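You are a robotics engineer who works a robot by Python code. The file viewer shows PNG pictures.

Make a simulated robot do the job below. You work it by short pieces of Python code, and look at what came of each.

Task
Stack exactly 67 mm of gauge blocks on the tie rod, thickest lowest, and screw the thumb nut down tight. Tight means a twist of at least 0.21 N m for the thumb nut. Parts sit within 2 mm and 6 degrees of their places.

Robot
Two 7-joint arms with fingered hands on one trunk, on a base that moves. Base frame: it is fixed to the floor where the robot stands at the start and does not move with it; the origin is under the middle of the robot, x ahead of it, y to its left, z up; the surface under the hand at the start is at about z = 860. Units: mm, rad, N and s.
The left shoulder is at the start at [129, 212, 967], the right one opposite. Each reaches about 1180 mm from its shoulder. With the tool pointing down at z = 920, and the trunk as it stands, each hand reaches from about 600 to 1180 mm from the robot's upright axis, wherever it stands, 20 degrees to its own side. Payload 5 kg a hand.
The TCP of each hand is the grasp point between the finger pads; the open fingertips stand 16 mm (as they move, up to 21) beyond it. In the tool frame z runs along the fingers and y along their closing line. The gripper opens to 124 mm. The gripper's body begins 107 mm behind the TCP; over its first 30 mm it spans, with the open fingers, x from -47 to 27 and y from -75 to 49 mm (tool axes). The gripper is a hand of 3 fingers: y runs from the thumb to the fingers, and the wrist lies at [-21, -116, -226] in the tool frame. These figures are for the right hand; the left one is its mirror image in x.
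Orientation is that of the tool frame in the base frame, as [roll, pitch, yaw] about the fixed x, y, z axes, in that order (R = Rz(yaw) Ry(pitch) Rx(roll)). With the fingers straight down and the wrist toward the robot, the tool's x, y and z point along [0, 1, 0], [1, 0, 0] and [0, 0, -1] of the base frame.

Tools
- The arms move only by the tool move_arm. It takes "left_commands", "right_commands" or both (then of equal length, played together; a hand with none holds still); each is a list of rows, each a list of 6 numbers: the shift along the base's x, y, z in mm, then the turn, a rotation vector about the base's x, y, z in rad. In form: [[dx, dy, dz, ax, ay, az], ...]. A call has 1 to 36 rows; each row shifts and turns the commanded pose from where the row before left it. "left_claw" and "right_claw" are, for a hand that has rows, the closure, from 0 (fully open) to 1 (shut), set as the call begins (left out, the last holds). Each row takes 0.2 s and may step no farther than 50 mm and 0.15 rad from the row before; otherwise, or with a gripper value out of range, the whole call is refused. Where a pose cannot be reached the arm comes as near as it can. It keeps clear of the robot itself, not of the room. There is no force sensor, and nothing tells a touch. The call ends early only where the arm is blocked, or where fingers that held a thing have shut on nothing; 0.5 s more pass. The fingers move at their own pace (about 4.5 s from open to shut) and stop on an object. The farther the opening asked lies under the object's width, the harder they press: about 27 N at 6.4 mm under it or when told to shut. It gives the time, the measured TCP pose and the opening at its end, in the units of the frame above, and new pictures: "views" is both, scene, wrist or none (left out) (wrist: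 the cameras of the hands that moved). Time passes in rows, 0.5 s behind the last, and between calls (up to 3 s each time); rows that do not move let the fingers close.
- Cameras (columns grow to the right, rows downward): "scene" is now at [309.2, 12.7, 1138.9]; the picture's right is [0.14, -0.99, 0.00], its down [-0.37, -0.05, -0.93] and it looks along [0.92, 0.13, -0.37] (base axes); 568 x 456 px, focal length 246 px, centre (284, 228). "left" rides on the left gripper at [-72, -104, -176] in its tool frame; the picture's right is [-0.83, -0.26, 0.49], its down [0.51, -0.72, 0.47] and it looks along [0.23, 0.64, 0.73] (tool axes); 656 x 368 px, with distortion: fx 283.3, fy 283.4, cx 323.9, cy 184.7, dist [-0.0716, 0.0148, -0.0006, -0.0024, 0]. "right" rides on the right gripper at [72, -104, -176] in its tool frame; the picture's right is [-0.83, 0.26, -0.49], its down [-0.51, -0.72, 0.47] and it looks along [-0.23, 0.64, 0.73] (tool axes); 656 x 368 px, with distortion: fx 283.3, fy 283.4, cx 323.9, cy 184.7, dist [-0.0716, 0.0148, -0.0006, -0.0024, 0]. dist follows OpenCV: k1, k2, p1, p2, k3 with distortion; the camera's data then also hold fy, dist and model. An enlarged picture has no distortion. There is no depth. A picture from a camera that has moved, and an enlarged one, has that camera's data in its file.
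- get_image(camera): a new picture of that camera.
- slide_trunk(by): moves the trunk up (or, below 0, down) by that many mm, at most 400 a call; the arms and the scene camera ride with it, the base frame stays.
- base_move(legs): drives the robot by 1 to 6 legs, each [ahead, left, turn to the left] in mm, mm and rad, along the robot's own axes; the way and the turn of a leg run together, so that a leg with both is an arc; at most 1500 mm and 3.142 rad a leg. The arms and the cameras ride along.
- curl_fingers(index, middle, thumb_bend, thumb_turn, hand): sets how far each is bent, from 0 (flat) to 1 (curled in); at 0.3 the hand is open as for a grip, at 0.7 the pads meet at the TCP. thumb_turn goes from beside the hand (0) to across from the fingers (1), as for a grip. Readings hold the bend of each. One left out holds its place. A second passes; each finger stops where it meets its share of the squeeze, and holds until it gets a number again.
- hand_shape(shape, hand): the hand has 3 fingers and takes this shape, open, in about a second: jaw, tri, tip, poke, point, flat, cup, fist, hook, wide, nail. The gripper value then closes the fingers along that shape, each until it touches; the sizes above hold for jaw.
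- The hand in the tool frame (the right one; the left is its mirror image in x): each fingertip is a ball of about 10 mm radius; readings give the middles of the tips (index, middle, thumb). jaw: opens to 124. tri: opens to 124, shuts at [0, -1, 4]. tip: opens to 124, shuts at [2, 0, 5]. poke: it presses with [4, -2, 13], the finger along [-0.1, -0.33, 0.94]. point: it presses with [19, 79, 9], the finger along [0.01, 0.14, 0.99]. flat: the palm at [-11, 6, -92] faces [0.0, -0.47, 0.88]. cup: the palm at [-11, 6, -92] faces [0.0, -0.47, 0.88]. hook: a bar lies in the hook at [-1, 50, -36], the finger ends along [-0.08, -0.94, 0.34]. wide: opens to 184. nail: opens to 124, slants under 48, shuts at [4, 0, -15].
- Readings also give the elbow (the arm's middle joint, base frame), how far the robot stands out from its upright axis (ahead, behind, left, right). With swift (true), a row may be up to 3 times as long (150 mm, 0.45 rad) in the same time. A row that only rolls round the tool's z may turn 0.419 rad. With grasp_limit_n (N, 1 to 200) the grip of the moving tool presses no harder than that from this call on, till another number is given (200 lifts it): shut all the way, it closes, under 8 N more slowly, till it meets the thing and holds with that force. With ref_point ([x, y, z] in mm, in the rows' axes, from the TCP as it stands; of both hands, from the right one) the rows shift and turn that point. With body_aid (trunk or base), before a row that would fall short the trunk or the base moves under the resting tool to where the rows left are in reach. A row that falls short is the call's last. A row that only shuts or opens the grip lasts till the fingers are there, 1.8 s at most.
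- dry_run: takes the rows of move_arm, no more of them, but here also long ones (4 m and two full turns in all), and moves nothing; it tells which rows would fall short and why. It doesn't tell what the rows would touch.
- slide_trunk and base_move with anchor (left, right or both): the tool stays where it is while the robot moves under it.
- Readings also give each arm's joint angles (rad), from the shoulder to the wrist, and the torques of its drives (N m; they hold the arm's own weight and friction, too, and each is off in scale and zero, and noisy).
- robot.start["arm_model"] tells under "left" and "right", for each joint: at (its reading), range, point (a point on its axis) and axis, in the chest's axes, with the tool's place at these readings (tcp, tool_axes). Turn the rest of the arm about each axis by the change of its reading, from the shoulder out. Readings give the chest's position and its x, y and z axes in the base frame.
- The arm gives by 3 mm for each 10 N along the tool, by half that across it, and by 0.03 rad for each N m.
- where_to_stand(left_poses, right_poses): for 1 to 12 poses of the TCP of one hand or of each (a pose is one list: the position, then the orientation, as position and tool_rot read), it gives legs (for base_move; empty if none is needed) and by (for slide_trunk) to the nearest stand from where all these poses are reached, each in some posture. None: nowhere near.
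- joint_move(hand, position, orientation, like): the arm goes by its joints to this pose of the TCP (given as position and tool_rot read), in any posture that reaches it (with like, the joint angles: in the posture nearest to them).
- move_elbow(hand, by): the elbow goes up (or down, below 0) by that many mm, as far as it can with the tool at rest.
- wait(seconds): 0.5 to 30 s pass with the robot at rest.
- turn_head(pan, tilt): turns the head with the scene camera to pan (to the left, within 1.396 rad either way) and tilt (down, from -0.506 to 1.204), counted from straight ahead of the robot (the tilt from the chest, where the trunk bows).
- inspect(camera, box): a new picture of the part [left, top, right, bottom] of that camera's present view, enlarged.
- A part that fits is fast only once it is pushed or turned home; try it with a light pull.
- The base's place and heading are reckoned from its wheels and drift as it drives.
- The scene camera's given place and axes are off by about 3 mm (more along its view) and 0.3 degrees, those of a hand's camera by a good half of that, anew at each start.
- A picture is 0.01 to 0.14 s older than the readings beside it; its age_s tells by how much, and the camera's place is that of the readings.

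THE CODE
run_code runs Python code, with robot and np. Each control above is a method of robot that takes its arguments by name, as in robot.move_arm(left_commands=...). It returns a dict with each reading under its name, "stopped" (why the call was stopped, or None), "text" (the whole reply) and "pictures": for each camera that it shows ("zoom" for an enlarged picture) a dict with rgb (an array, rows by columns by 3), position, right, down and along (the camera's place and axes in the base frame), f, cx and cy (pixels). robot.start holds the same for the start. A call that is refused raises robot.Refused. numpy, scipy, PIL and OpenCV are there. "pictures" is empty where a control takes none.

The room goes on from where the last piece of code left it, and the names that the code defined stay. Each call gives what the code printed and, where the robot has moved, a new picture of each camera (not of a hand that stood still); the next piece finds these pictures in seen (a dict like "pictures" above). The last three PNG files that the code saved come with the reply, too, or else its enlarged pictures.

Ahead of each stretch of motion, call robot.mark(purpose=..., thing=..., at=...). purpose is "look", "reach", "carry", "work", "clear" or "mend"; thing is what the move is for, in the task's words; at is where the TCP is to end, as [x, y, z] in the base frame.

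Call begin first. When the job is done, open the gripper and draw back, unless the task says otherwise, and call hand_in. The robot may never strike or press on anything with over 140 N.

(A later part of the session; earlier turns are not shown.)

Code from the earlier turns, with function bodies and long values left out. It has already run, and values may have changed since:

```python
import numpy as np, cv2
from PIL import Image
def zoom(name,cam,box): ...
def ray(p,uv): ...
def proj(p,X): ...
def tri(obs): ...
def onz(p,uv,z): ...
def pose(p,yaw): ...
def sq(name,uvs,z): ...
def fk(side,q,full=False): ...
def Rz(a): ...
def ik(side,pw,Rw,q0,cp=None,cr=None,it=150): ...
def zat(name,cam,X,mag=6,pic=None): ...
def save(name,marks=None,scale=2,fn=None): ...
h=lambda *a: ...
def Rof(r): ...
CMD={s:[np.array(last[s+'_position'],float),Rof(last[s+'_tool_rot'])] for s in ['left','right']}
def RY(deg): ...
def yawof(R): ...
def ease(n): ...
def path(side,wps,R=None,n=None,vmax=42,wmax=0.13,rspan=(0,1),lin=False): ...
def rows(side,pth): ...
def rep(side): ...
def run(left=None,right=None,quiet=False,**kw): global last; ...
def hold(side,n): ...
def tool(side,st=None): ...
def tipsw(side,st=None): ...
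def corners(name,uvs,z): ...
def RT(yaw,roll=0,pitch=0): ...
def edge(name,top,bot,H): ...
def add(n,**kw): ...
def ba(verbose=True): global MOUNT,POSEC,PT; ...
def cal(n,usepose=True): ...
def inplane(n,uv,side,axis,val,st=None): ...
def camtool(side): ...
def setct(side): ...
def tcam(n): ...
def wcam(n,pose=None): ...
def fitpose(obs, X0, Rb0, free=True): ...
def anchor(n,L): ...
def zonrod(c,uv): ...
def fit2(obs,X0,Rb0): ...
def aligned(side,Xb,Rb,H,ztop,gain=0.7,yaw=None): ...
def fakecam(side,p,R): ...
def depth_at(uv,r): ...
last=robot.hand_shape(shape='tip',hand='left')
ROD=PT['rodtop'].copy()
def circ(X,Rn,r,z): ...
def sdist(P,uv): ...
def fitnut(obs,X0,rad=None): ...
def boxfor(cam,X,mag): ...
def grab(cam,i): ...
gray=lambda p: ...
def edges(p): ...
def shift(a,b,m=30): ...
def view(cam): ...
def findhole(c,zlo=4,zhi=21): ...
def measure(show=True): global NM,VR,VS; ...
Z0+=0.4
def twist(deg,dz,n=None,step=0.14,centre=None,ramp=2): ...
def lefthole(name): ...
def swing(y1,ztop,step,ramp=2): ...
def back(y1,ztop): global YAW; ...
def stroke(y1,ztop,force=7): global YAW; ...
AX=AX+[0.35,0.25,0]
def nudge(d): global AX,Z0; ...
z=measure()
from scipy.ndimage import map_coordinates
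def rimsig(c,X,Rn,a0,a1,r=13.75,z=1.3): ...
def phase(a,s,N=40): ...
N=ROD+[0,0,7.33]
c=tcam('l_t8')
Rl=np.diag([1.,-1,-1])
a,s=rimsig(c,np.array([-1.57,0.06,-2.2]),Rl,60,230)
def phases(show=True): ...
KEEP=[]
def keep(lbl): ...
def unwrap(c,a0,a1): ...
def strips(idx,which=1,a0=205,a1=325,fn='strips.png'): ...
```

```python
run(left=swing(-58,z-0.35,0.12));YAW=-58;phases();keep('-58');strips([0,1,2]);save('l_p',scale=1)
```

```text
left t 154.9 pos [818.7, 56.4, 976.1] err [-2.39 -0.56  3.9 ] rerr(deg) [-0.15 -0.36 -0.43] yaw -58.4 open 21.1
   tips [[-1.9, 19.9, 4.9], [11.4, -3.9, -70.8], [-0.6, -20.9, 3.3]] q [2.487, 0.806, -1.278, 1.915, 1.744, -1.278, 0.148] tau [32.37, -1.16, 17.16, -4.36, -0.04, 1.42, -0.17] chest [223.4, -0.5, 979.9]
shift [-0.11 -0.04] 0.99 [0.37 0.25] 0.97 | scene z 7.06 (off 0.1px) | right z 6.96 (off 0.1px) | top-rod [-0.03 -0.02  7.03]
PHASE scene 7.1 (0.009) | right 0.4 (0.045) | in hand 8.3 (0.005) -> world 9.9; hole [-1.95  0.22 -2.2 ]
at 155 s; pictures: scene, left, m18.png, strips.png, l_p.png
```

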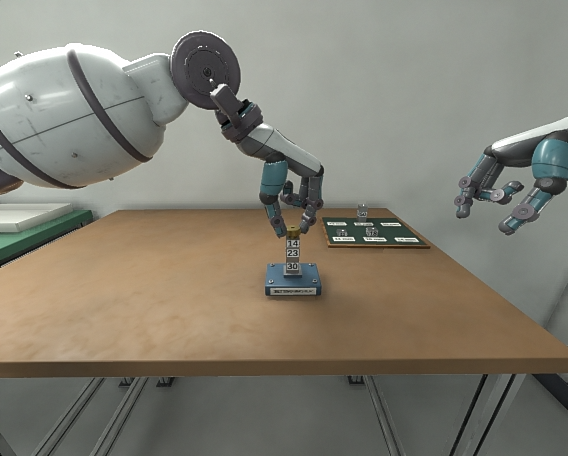

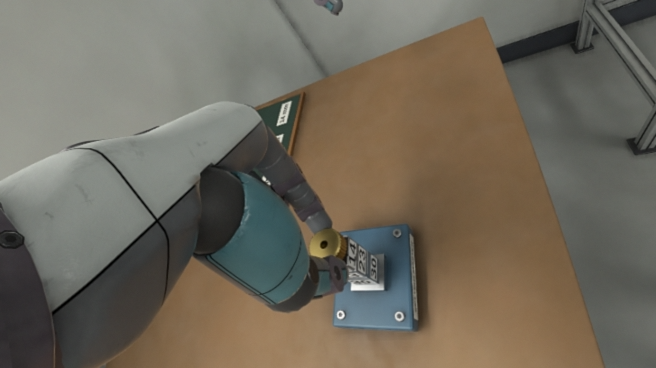

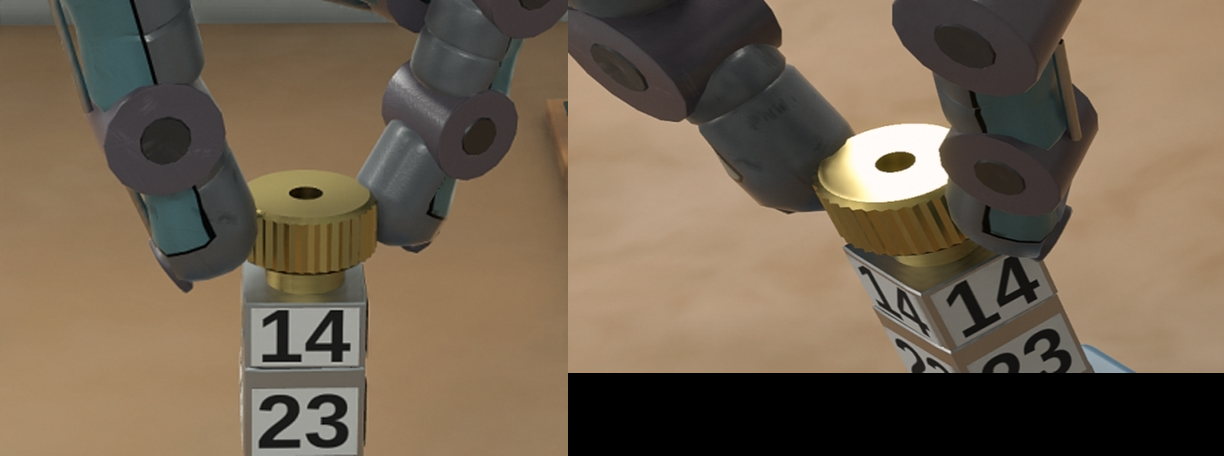

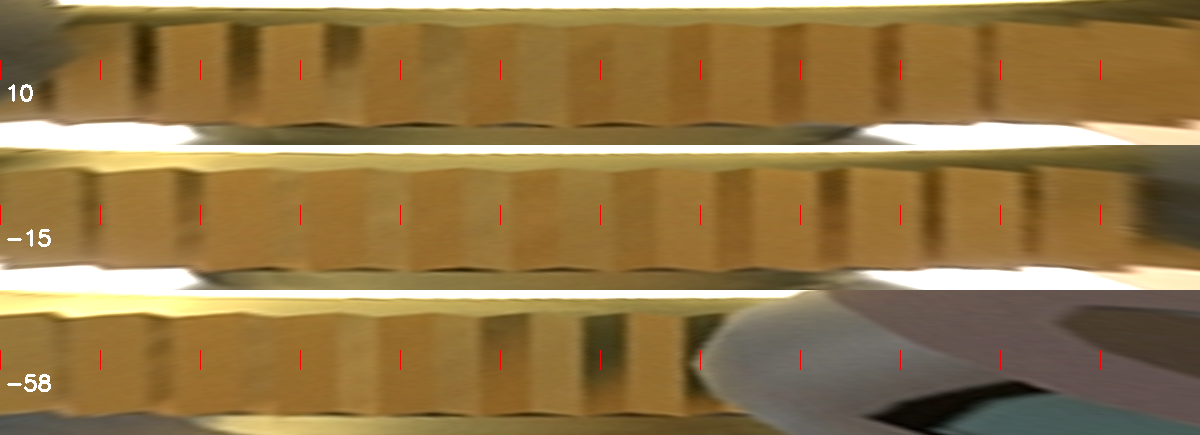

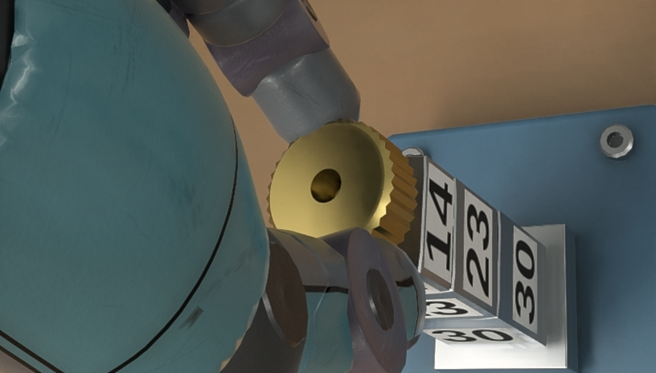

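```python
run(left=swing(-122,z-0.5,0.13));YAW=-122;phases();keep('-122');strips([2,3],2,126,246);save('l_p',scale=1)
```

```text
left t 157.4 pos [819.3, 55.3, 974.9] err [-1.37 -0.18  2.85] rerr(deg) [-0.36  0.02 -0.14] yaw -122.1 open 21.2
   tips [[-1.9, 19.9, 4.9], [11.4, -3.9, -70.8], [0.3, -21.9, 4.8]] q [2.356, 0.593, -1.138, 1.557, 2.201, -1.702, -0.972] tau [38.59, 0.29, 16.23, -0.96, 0.99, 0.74, -0.19] chest [222.8, 0.0, 982.5]
shift [0.39 2.33] 0.95 [0.91 0.45] 0.95 | scene z 6.66 (off 0.1px)
PHASE scene 6.1 (0.048) | right 8.7 (0.043) | in hand 9.4 (0.000) -> world 7.3; hole [-1.84  0.34 -2.2 ]
at 157 s; pictures: scene, left, m19.png, strips.png, l_p.png
```

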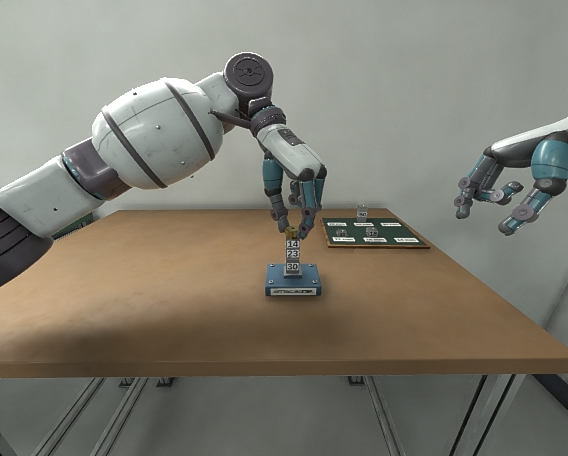

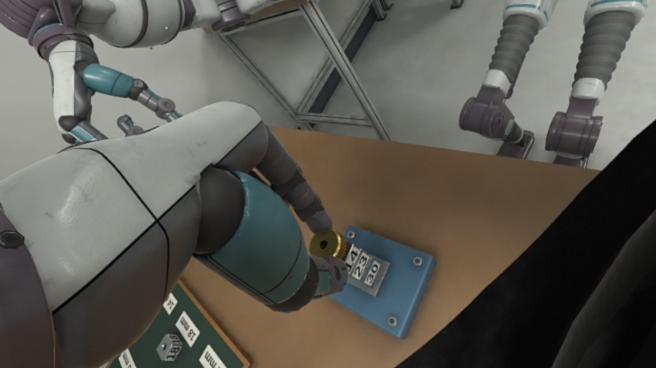

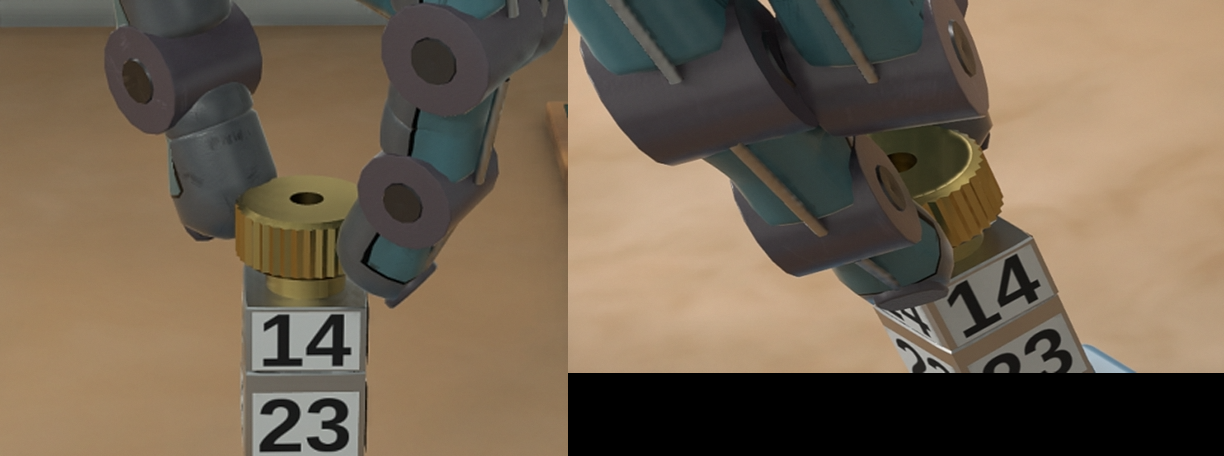

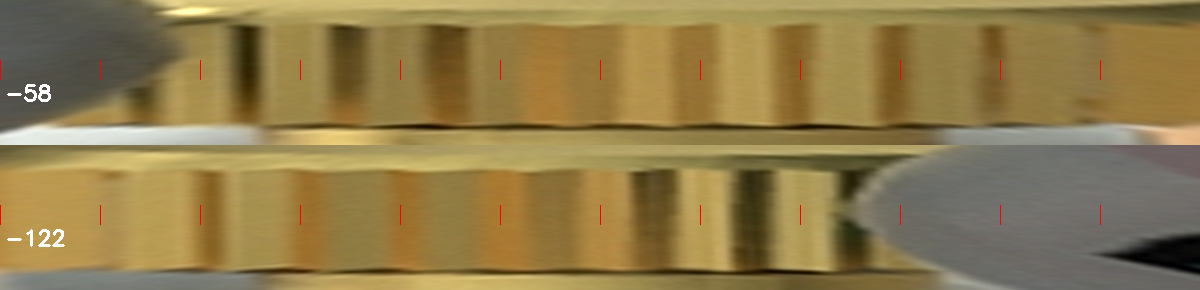

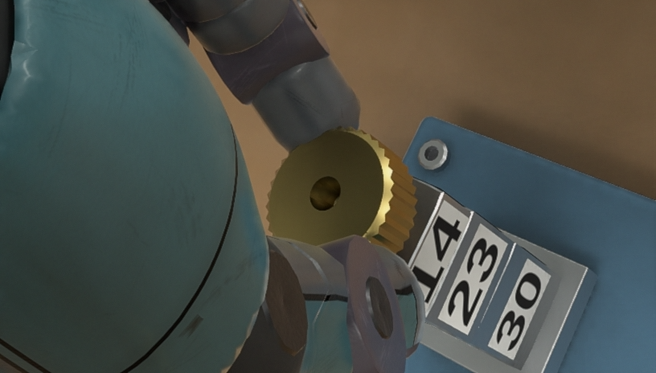

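```python
run(left=swing(-188,z-0.6,0.13));YAW=-188;phases();keep('-188');strips([0,1,2,4]);save('l_p')
```

```text
left t 160.1 pos [818.5, 53.8, 974.8] err [-0.6  -1.43  2.85] rerr(deg) [-0.03  0.21 -0.15] yaw 171.9 open 21.4
   tips [[-2.4, 18.8, 5.3], [11.4, -3.9, -70.8], [0.3, -21.9, 4.8]] q [2.822, 0.37, -1.876, 1.375, 2.553, -2.011, -2.243] tau [37.72, 0.28, 15.12, -5.68, 1.41, -1.21, -0.21] chest [223.0, -0.2, 982.2]
shift [-0.45  1.49] 0.94 [-0.4   0.29] 0.97 | right z 6.76 (off 0.4px)
no hole
PHASE scene 9.4 (0.008) | right 0.7 (0.027)
no hole
at 160 s; pictures: scene, left, m20.png, strips.png, l_p.png
```

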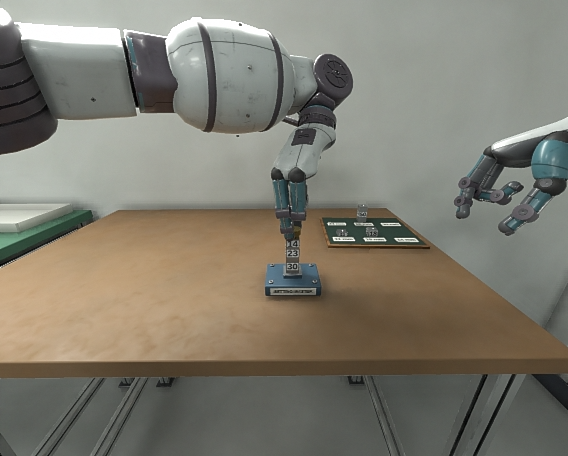

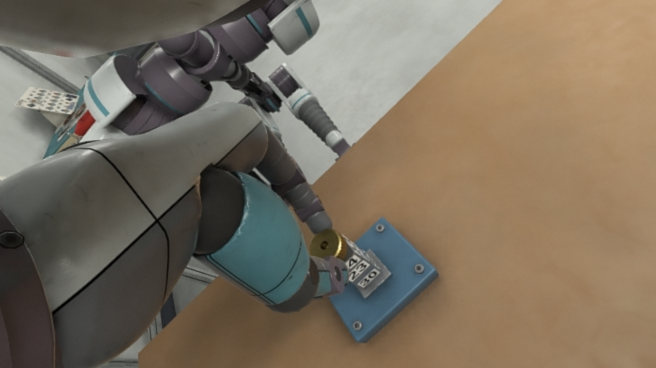

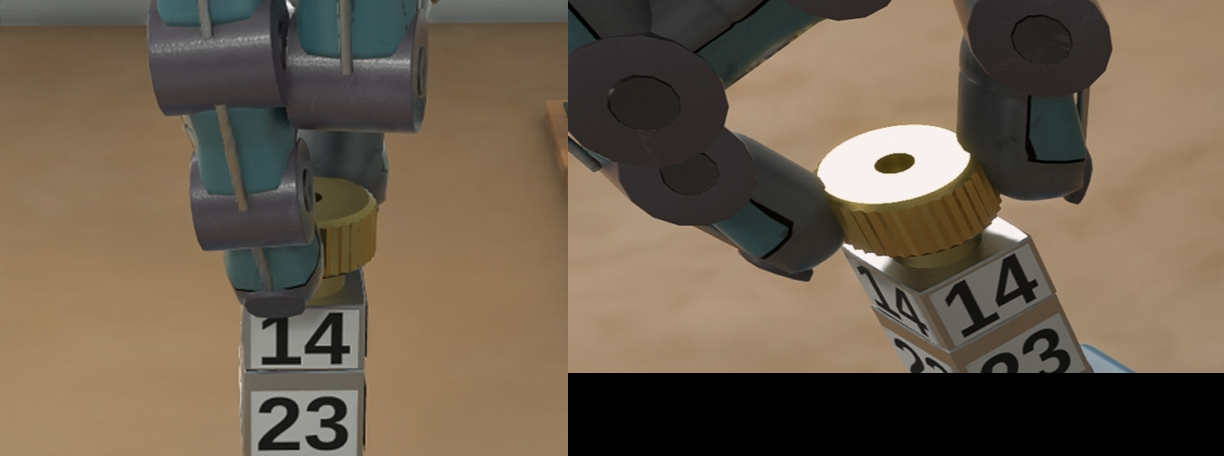

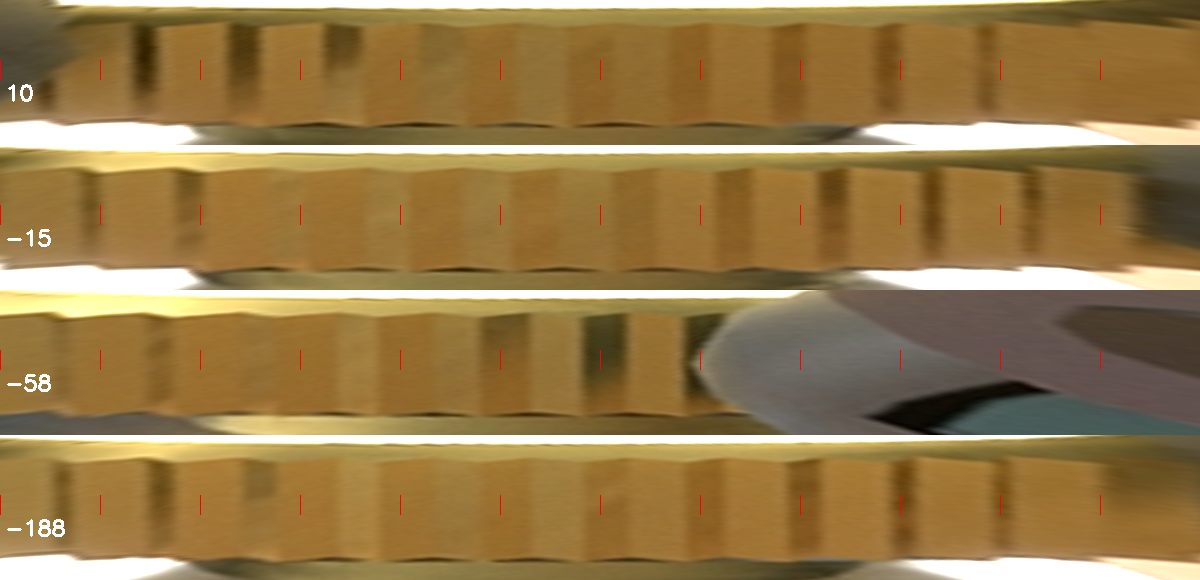

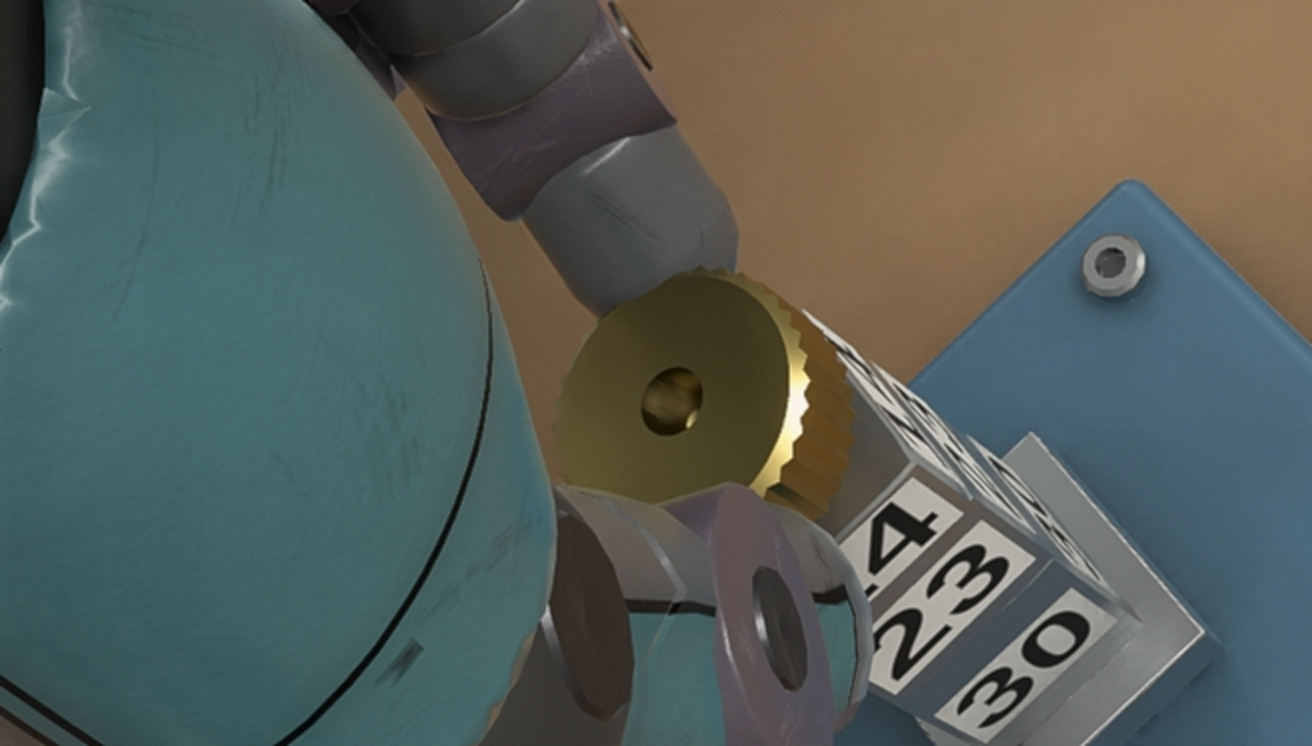

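```python
back(45,z-0.6)
zz=phases(False);keep('open45');print((tipsw('left')-(ROD+[0,0,zz]))@RY(YAW))
zat('s_g2','scene',ROD+[0,0,-5],14);save('s_g2')
zat('r_g2','right',ROD+[0,0,-4],10);save('r_g2')
strips([4,5])
```

```text
left t 165.7 pos [817.4, 55.5, 976.7] err [-1.59 -2.33  4.75] rerr(deg) [-0.1  -0.39 -0.35] yaw 44.6 open 48.1
   tips [[0.3, 33.6, 5.2], [13.0, -4.6, -57.1], [-0.3, -36.4, 4.2]] q [2.8, 0.527, -1.62, 1.943, 1.48, -1.955, 2.073] tau [32.32, -0.15, 15.42, -7.49, -1.09, -0.48, -0.25] chest [222.8, -0.3, 982.0]
shift [-0.38  1.01] 0.98 [-0.02 -0.68] 0.99 | scene z 6.66 (off 0.2px) | right z 6.56 (off 0.7px) | top-rod [0.1  0.02 6.58]
PHASE scene 0.0 (0.037) | right 9.4 (0.023) | in hand 8.1 (0.020) -> world 2.7; hole [-2.68  0.26 -2.2 ]
[[  0.74  32.41   4.7 ]
 [ 14.05  -5.93 -57.39]
 [  0.57 -37.6    3.94]]
at 166 s; pictures: scene, left, s_g2.png, r_g2.png, strips.png
```

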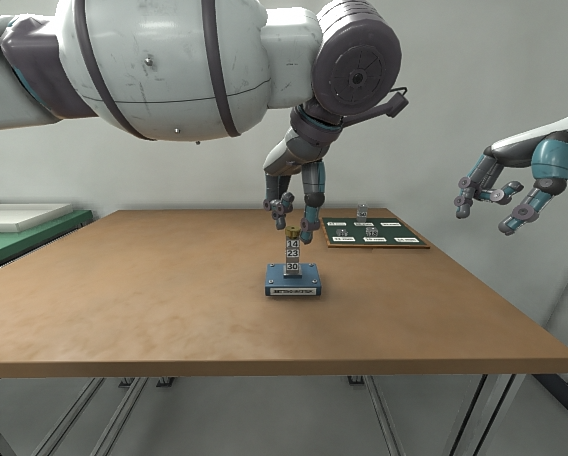

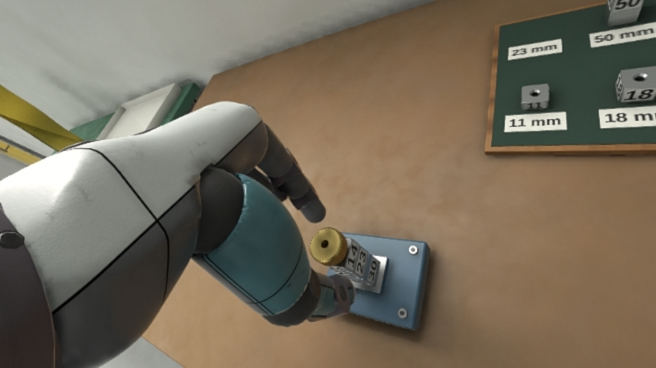

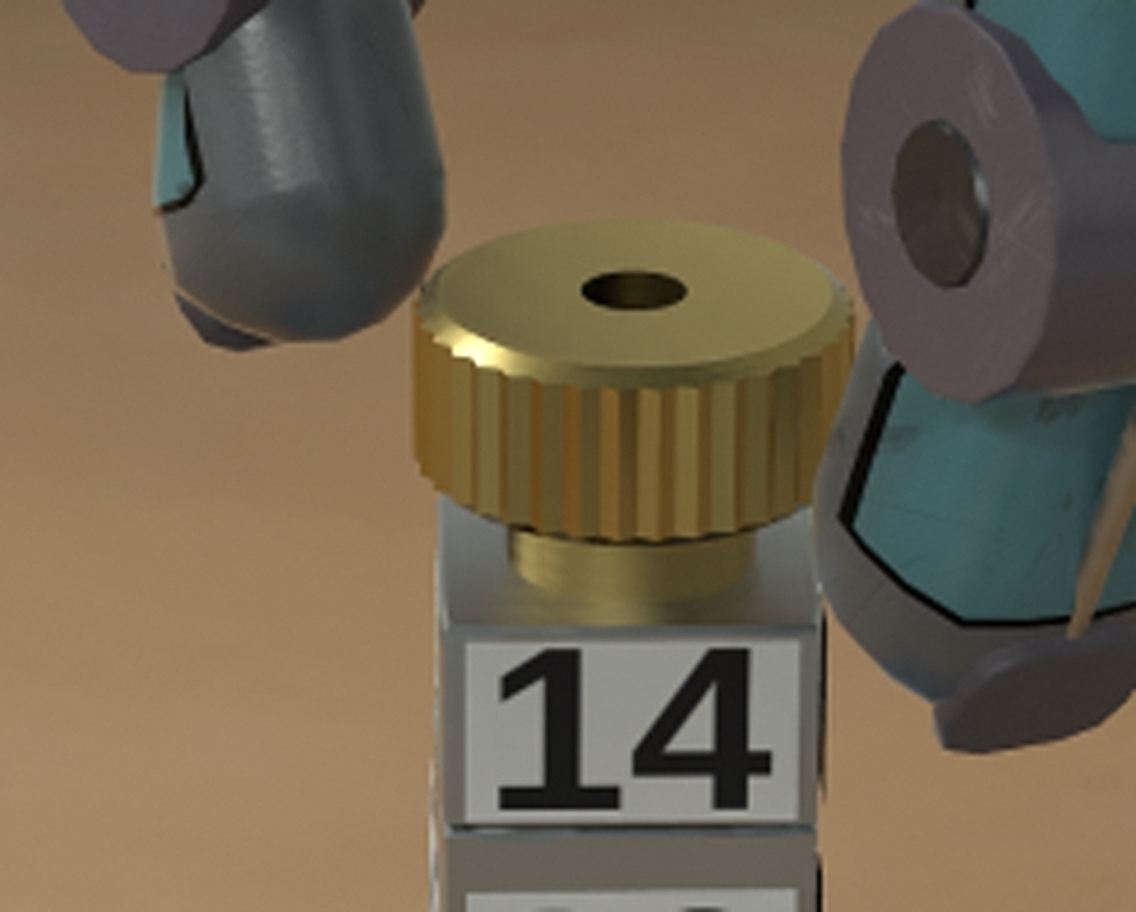

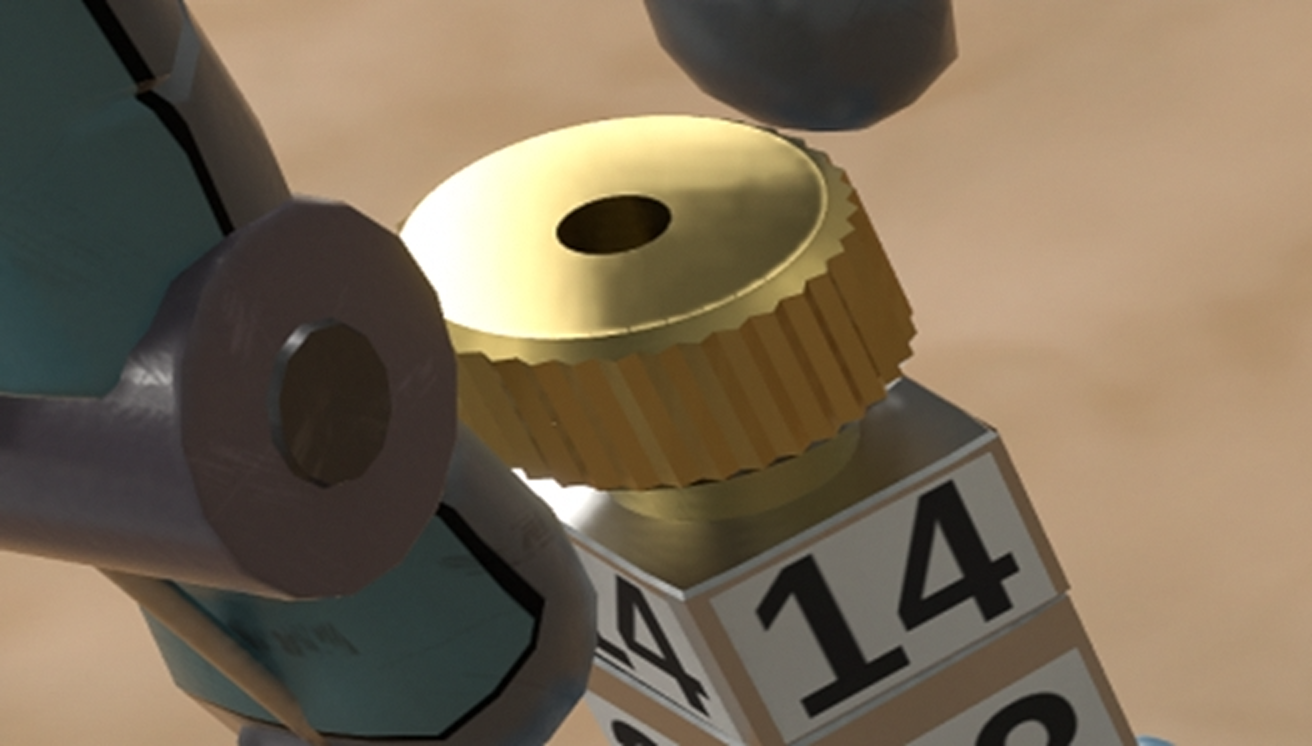

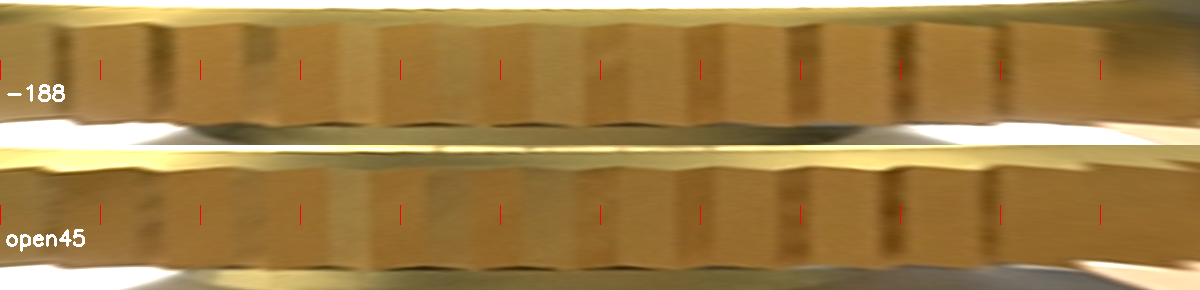

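```python
d=RY(YAW)@np.array([-0.3,0.8,0.7]);AX=AX+[d[0],d[1],0];Z0+=d[2]
run(left=[(CMD['left'][0]+d,CMD['left'][1])]*5,left_claw=1.0,grasp_limit_n=20);keep('grip45')
run(left=swing(10,z-0.65,0.12));YAW=10;phases();keep('10b');strips([5,6,7]);save('l_p')
```

```text
left t 167.2 pos [818.4, 57.2, 975.0] err [-1.37 -0.99  3.75] rerr(deg) [ 0.02 -0.19 -0.41] yaw 44.6 open 23.6
   tips [[-2.9, 21.2, 5.1], [12.7, -4.0, -59.6], [-0.1, -21.8, 3.2]] q [2.8, 0.525, -1.621, 1.941, 1.477, -1.955, 2.068] tau [32.63, 0.19, 15.69, -6.45, -1.18, -0.26, -0.16] chest [222.9, 0.1, 982.0]
left t 169.2 pos [820.2, 58.0, 974.8] err [-0.42 -0.36  3.6 ] rerr(deg) [-0.08 -0.51 -0.19] yaw 9.8 open 23.5
   tips [[-1.7, 19.2, 4.5], [13.7, -3.1, -71.1], [-0.7, -21.4, 3.1]] q [2.709, 0.679, -1.499, 2.049, 1.346, -1.684, 1.497] tau [31.79, -1.68, 16.44, -6.72, -1.58, 0.4, -0.14] chest [222.8, 0.4, 982.6]
shift [0.07 2.42] 0.96 [0.89 1.7 ] 0.98 | right z 6.46 (off 0.2px)
PHASE scene 9.8 (0.008) | right 9.7 (0.018) | in hand 9.7 (0.010) -> world 9.5; hole [-2.36  0.34 -2.2 ]
at 169 s; pictures: scene, left, m22.png, strips.png, l_p.png
```

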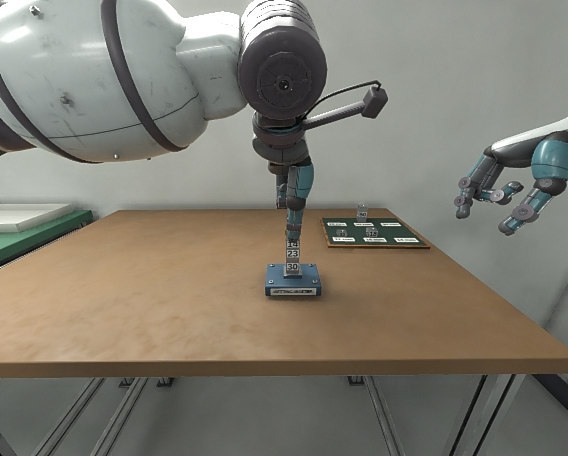

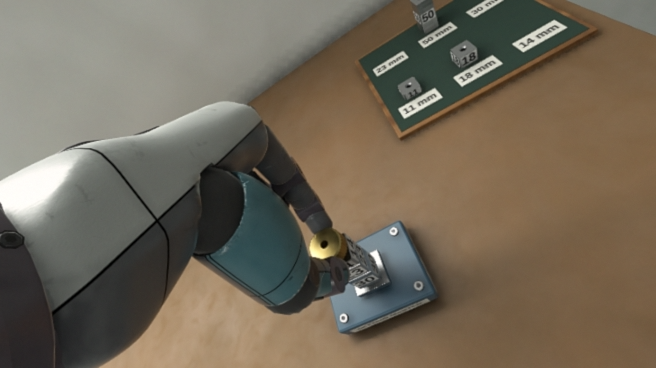

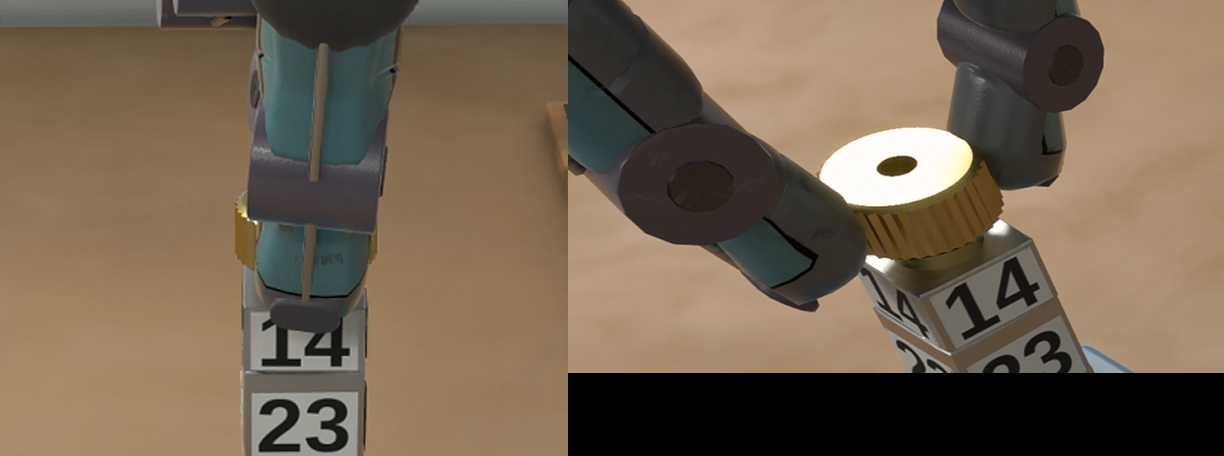

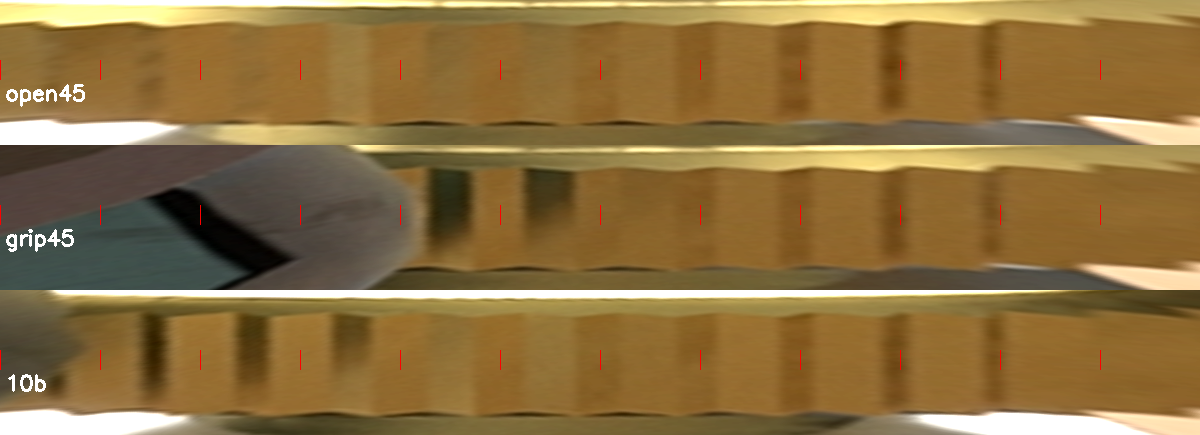

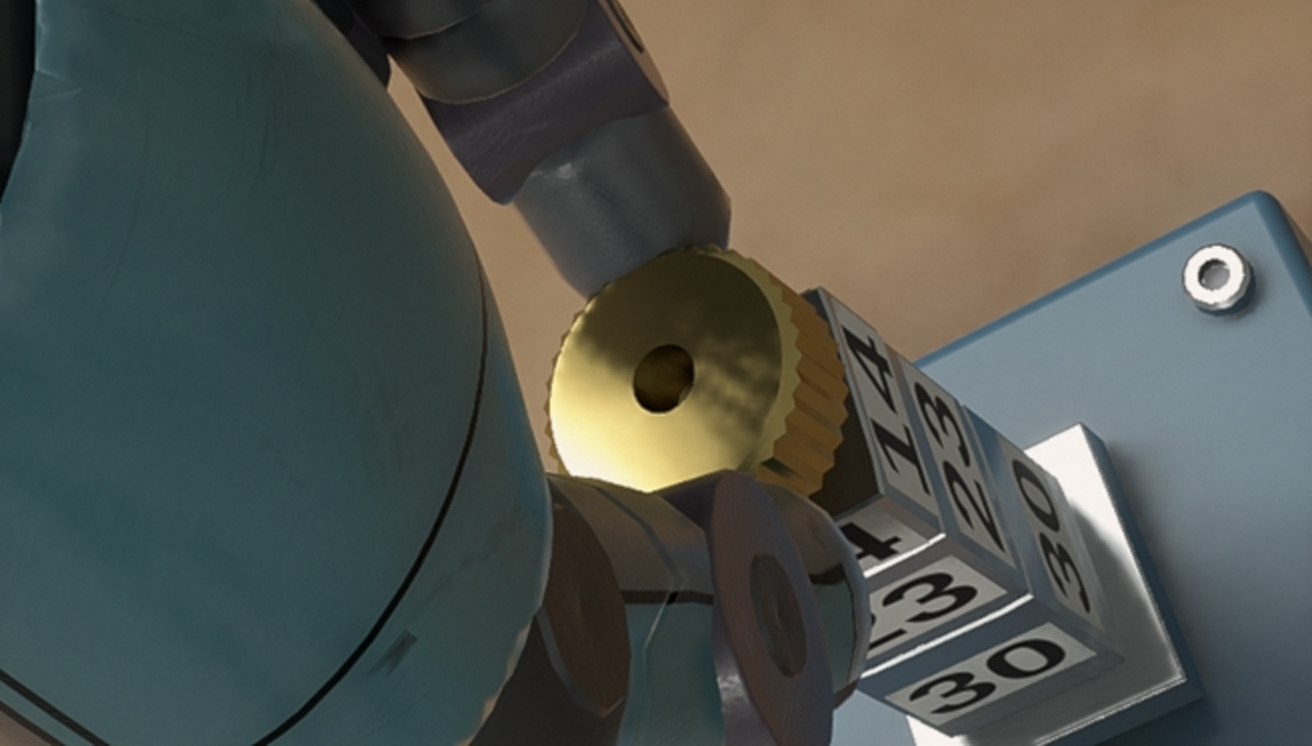

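```python
run(left=swing(-3,z-0.65,0.08));YAW=-3;phases(False);keep('-3b');strips([6,7,8]);save('l_p')
```

```text
left t 170.4 pos [820.5, 58.0, 974.7] err [-0.45 -0.29  3.5 ] rerr(deg) [-0.13 -0.31  0.09] yaw -2.9 open 23.5
   tips [[-1.9, 20.4, 5.1], [13.7, -3.1, -71.1], [-0.7, -21.4, 3.1]] q [2.669, 0.73, -1.456, 2.058, 1.356, -1.569, 1.272] tau [31.4, -1.84, 16.68, -6.38, -1.08, 0.58, -0.17] chest [222.8, 0.1, 982.6]
shift [-0.18  2.35] 0.96 [-0.23  0.24] 0.99 | right z 6.66 (off 0.2px)
PHASE scene 6.6 (0.011) | right 7.6 (0.020) | in hand 2.0 (0.021) -> world 9.1; hole [-2.46  0.12 -2.2 ]
at 170 s; pictures: scene, left, strips.png, l_p.png
```

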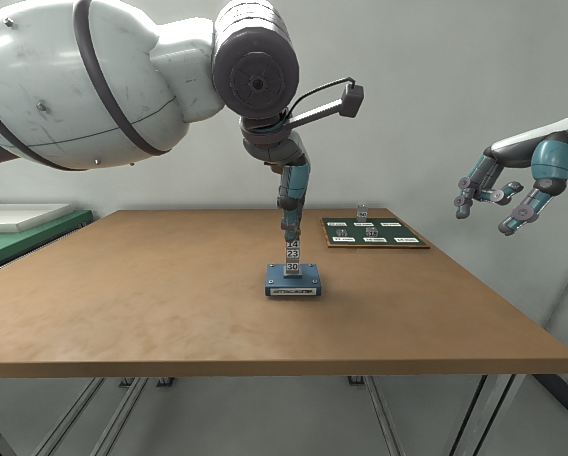

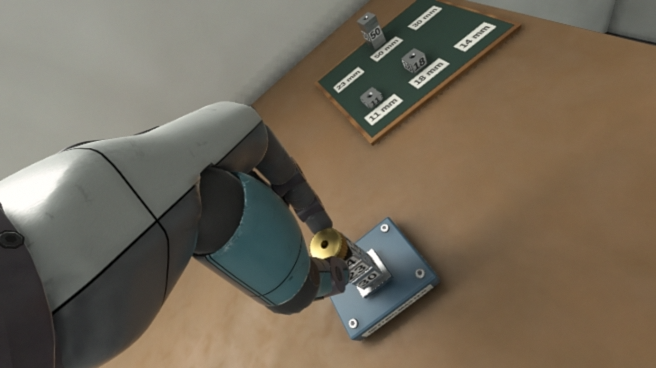

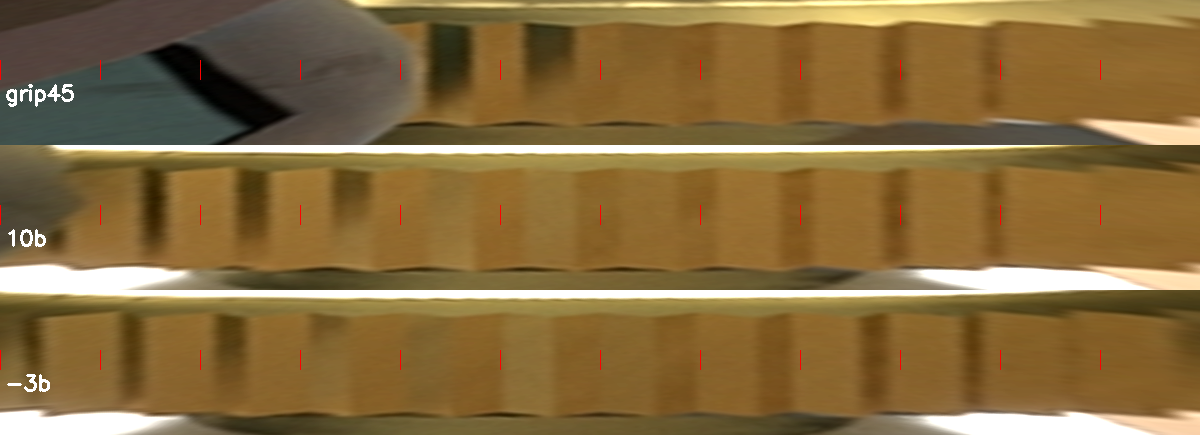

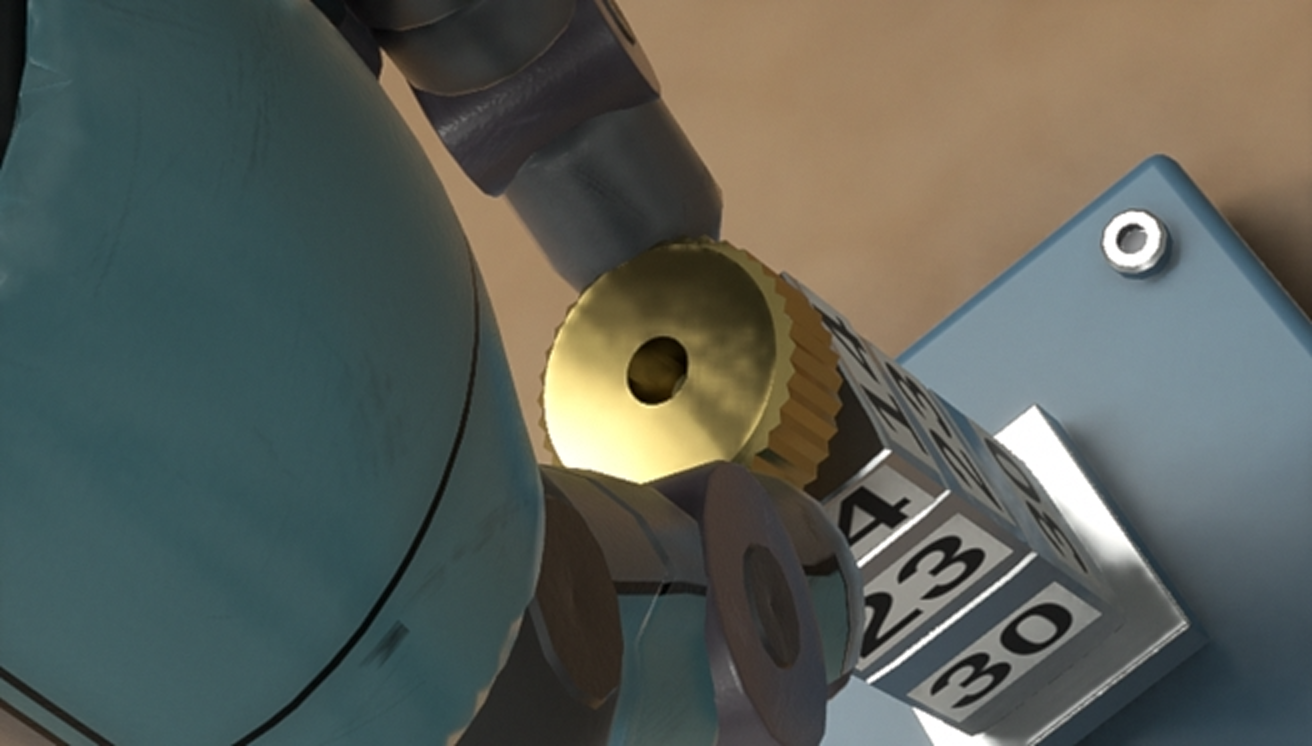

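```python
for y in (-27,-51):
    run(left=swing(y,z-0.65,0.1));YAW=y;phases(False);keep('%db'%y)
strips([8,9,10]);save('l_p')
```

```text
left t 172.1 pos [820.4, 56.8, 974.2] err [-1.07 -1.18  3.  ] rerr(deg) [ 0.16 -0.31 -0.15] yaw -27.1 open 22.9
   tips [[-1.9, 20.4, 5.1], [13.7, -3.1, -71.1], [-0.7, -21.4, 3.1]] q [2.599, 0.796, -1.388, 2.03, 1.464, -1.374, 0.812] tau [30.75, -1.45, 16.86, -5.52, -0.64, 1.18, -0.11] chest [222.8, -0.1, 982.4]
shift [0.03 1.9 ] 0.99 [0.1  0.39] 0.98 | scene z 6.36 (off 0.3px) | right z 6.46 (off 0.2px) | top-rod [-0.02 -0.03  6.46]
PHASE scene 8.0 (0.014) | right 2.4 (0.032) | in hand 7.5 (0.014) -> world 0.3; hole [-2.36  0.34 -2.2 ]
left t 173.9 pos [820.8, 56.6, 974.1] err [-1.01 -0.89  2.9 ] rerr(deg) [-0.17 -0.21 -0.15] yaw -51.2 open 22.6
   tips [[-1.9, 20.4, 5.1], [13.7, -3.1, -71.1], [-0.7, -21.4, 3.1]] q [2.52, 0.815, -1.321, 1.946, 1.681, -1.264, 0.302] tau [32.44, -1.23, 17.14, -4.52, -0.41, 1.22, -0.26] chest [222.8, 0.0, 983.0]
shift [-0.38  3.96] 0.96 [ 0.24 -1.24] 0.98 | scene z 6.06 (off 0.1px) | right z 6.46 (off 0.3px) | top-rod [-0.07  0.07  6.26]
PHASE scene 4.4 (0.014) | right 9.3 (0.045) | in hand 1.7 (0.007) -> world 0.6; hole [-2.1  0.3 -2.2]
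at 174 s; pictures: scene, left, strips.png, l_p.png
```

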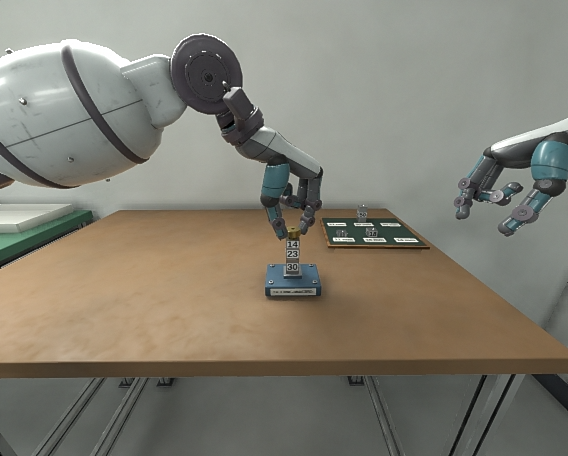

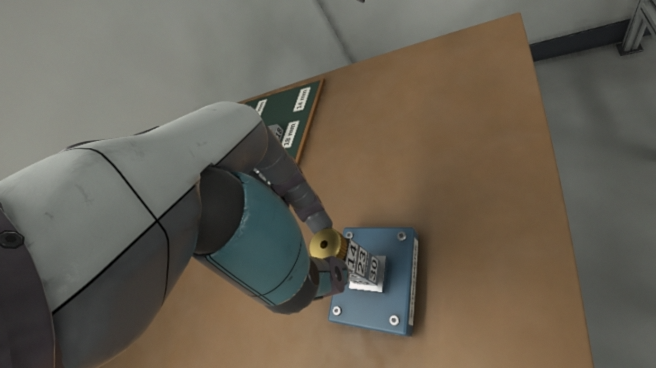

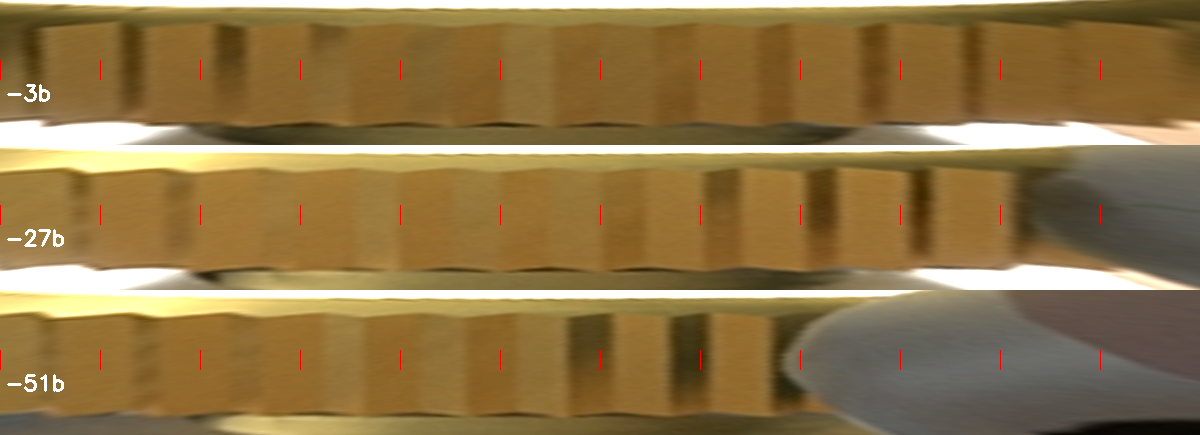

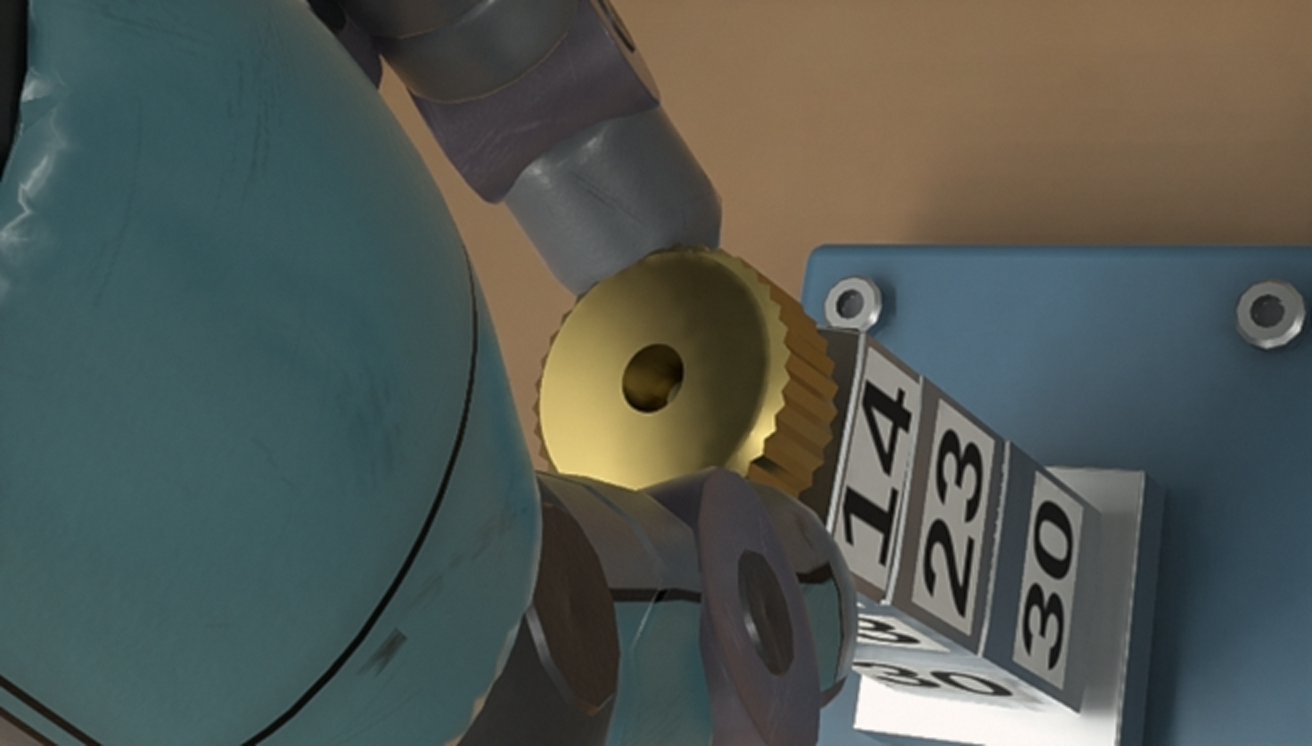

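```python
for y in (-95,):
    run(left=swing(y,z-0.65,0.12));YAW=y;phases();keep('%db'%y)
strips([10,11],2,126,246);save('l_p')
```

```text
left t 176.0 pos [820.6, 55.7, 974.3] err [-1.23 -0.69  3.1 ] rerr(deg) [-0.27 -0.09  0.13] yaw -94.9 open 22.0
   tips [[-1.9, 20.4, 5.1], [13.7, -3.1, -71.1], [-2.7, -22.0, 2.7]] q [2.396, 0.71, -1.192, 1.71, 2.066, -1.443, -0.559] tau [36.04, 0.12, 16.93, -1.96, 1.07, 1.13, -0.29] chest [222.7, -0.5, 979.7]
shift [1.21 0.08] 0.98 [0.66 0.9 ] 0.97 | scene z 6.36 (off 0.3px)
PHASE scene 1.8 (0.025) | right 0.3 (0.011) | in hand 8.7 (0.004) -> world 3.8; hole [-2.56  0.32 -2.2 ]
at 176 s; pictures: scene, left, m26.png, strips.png, l_p.png
```

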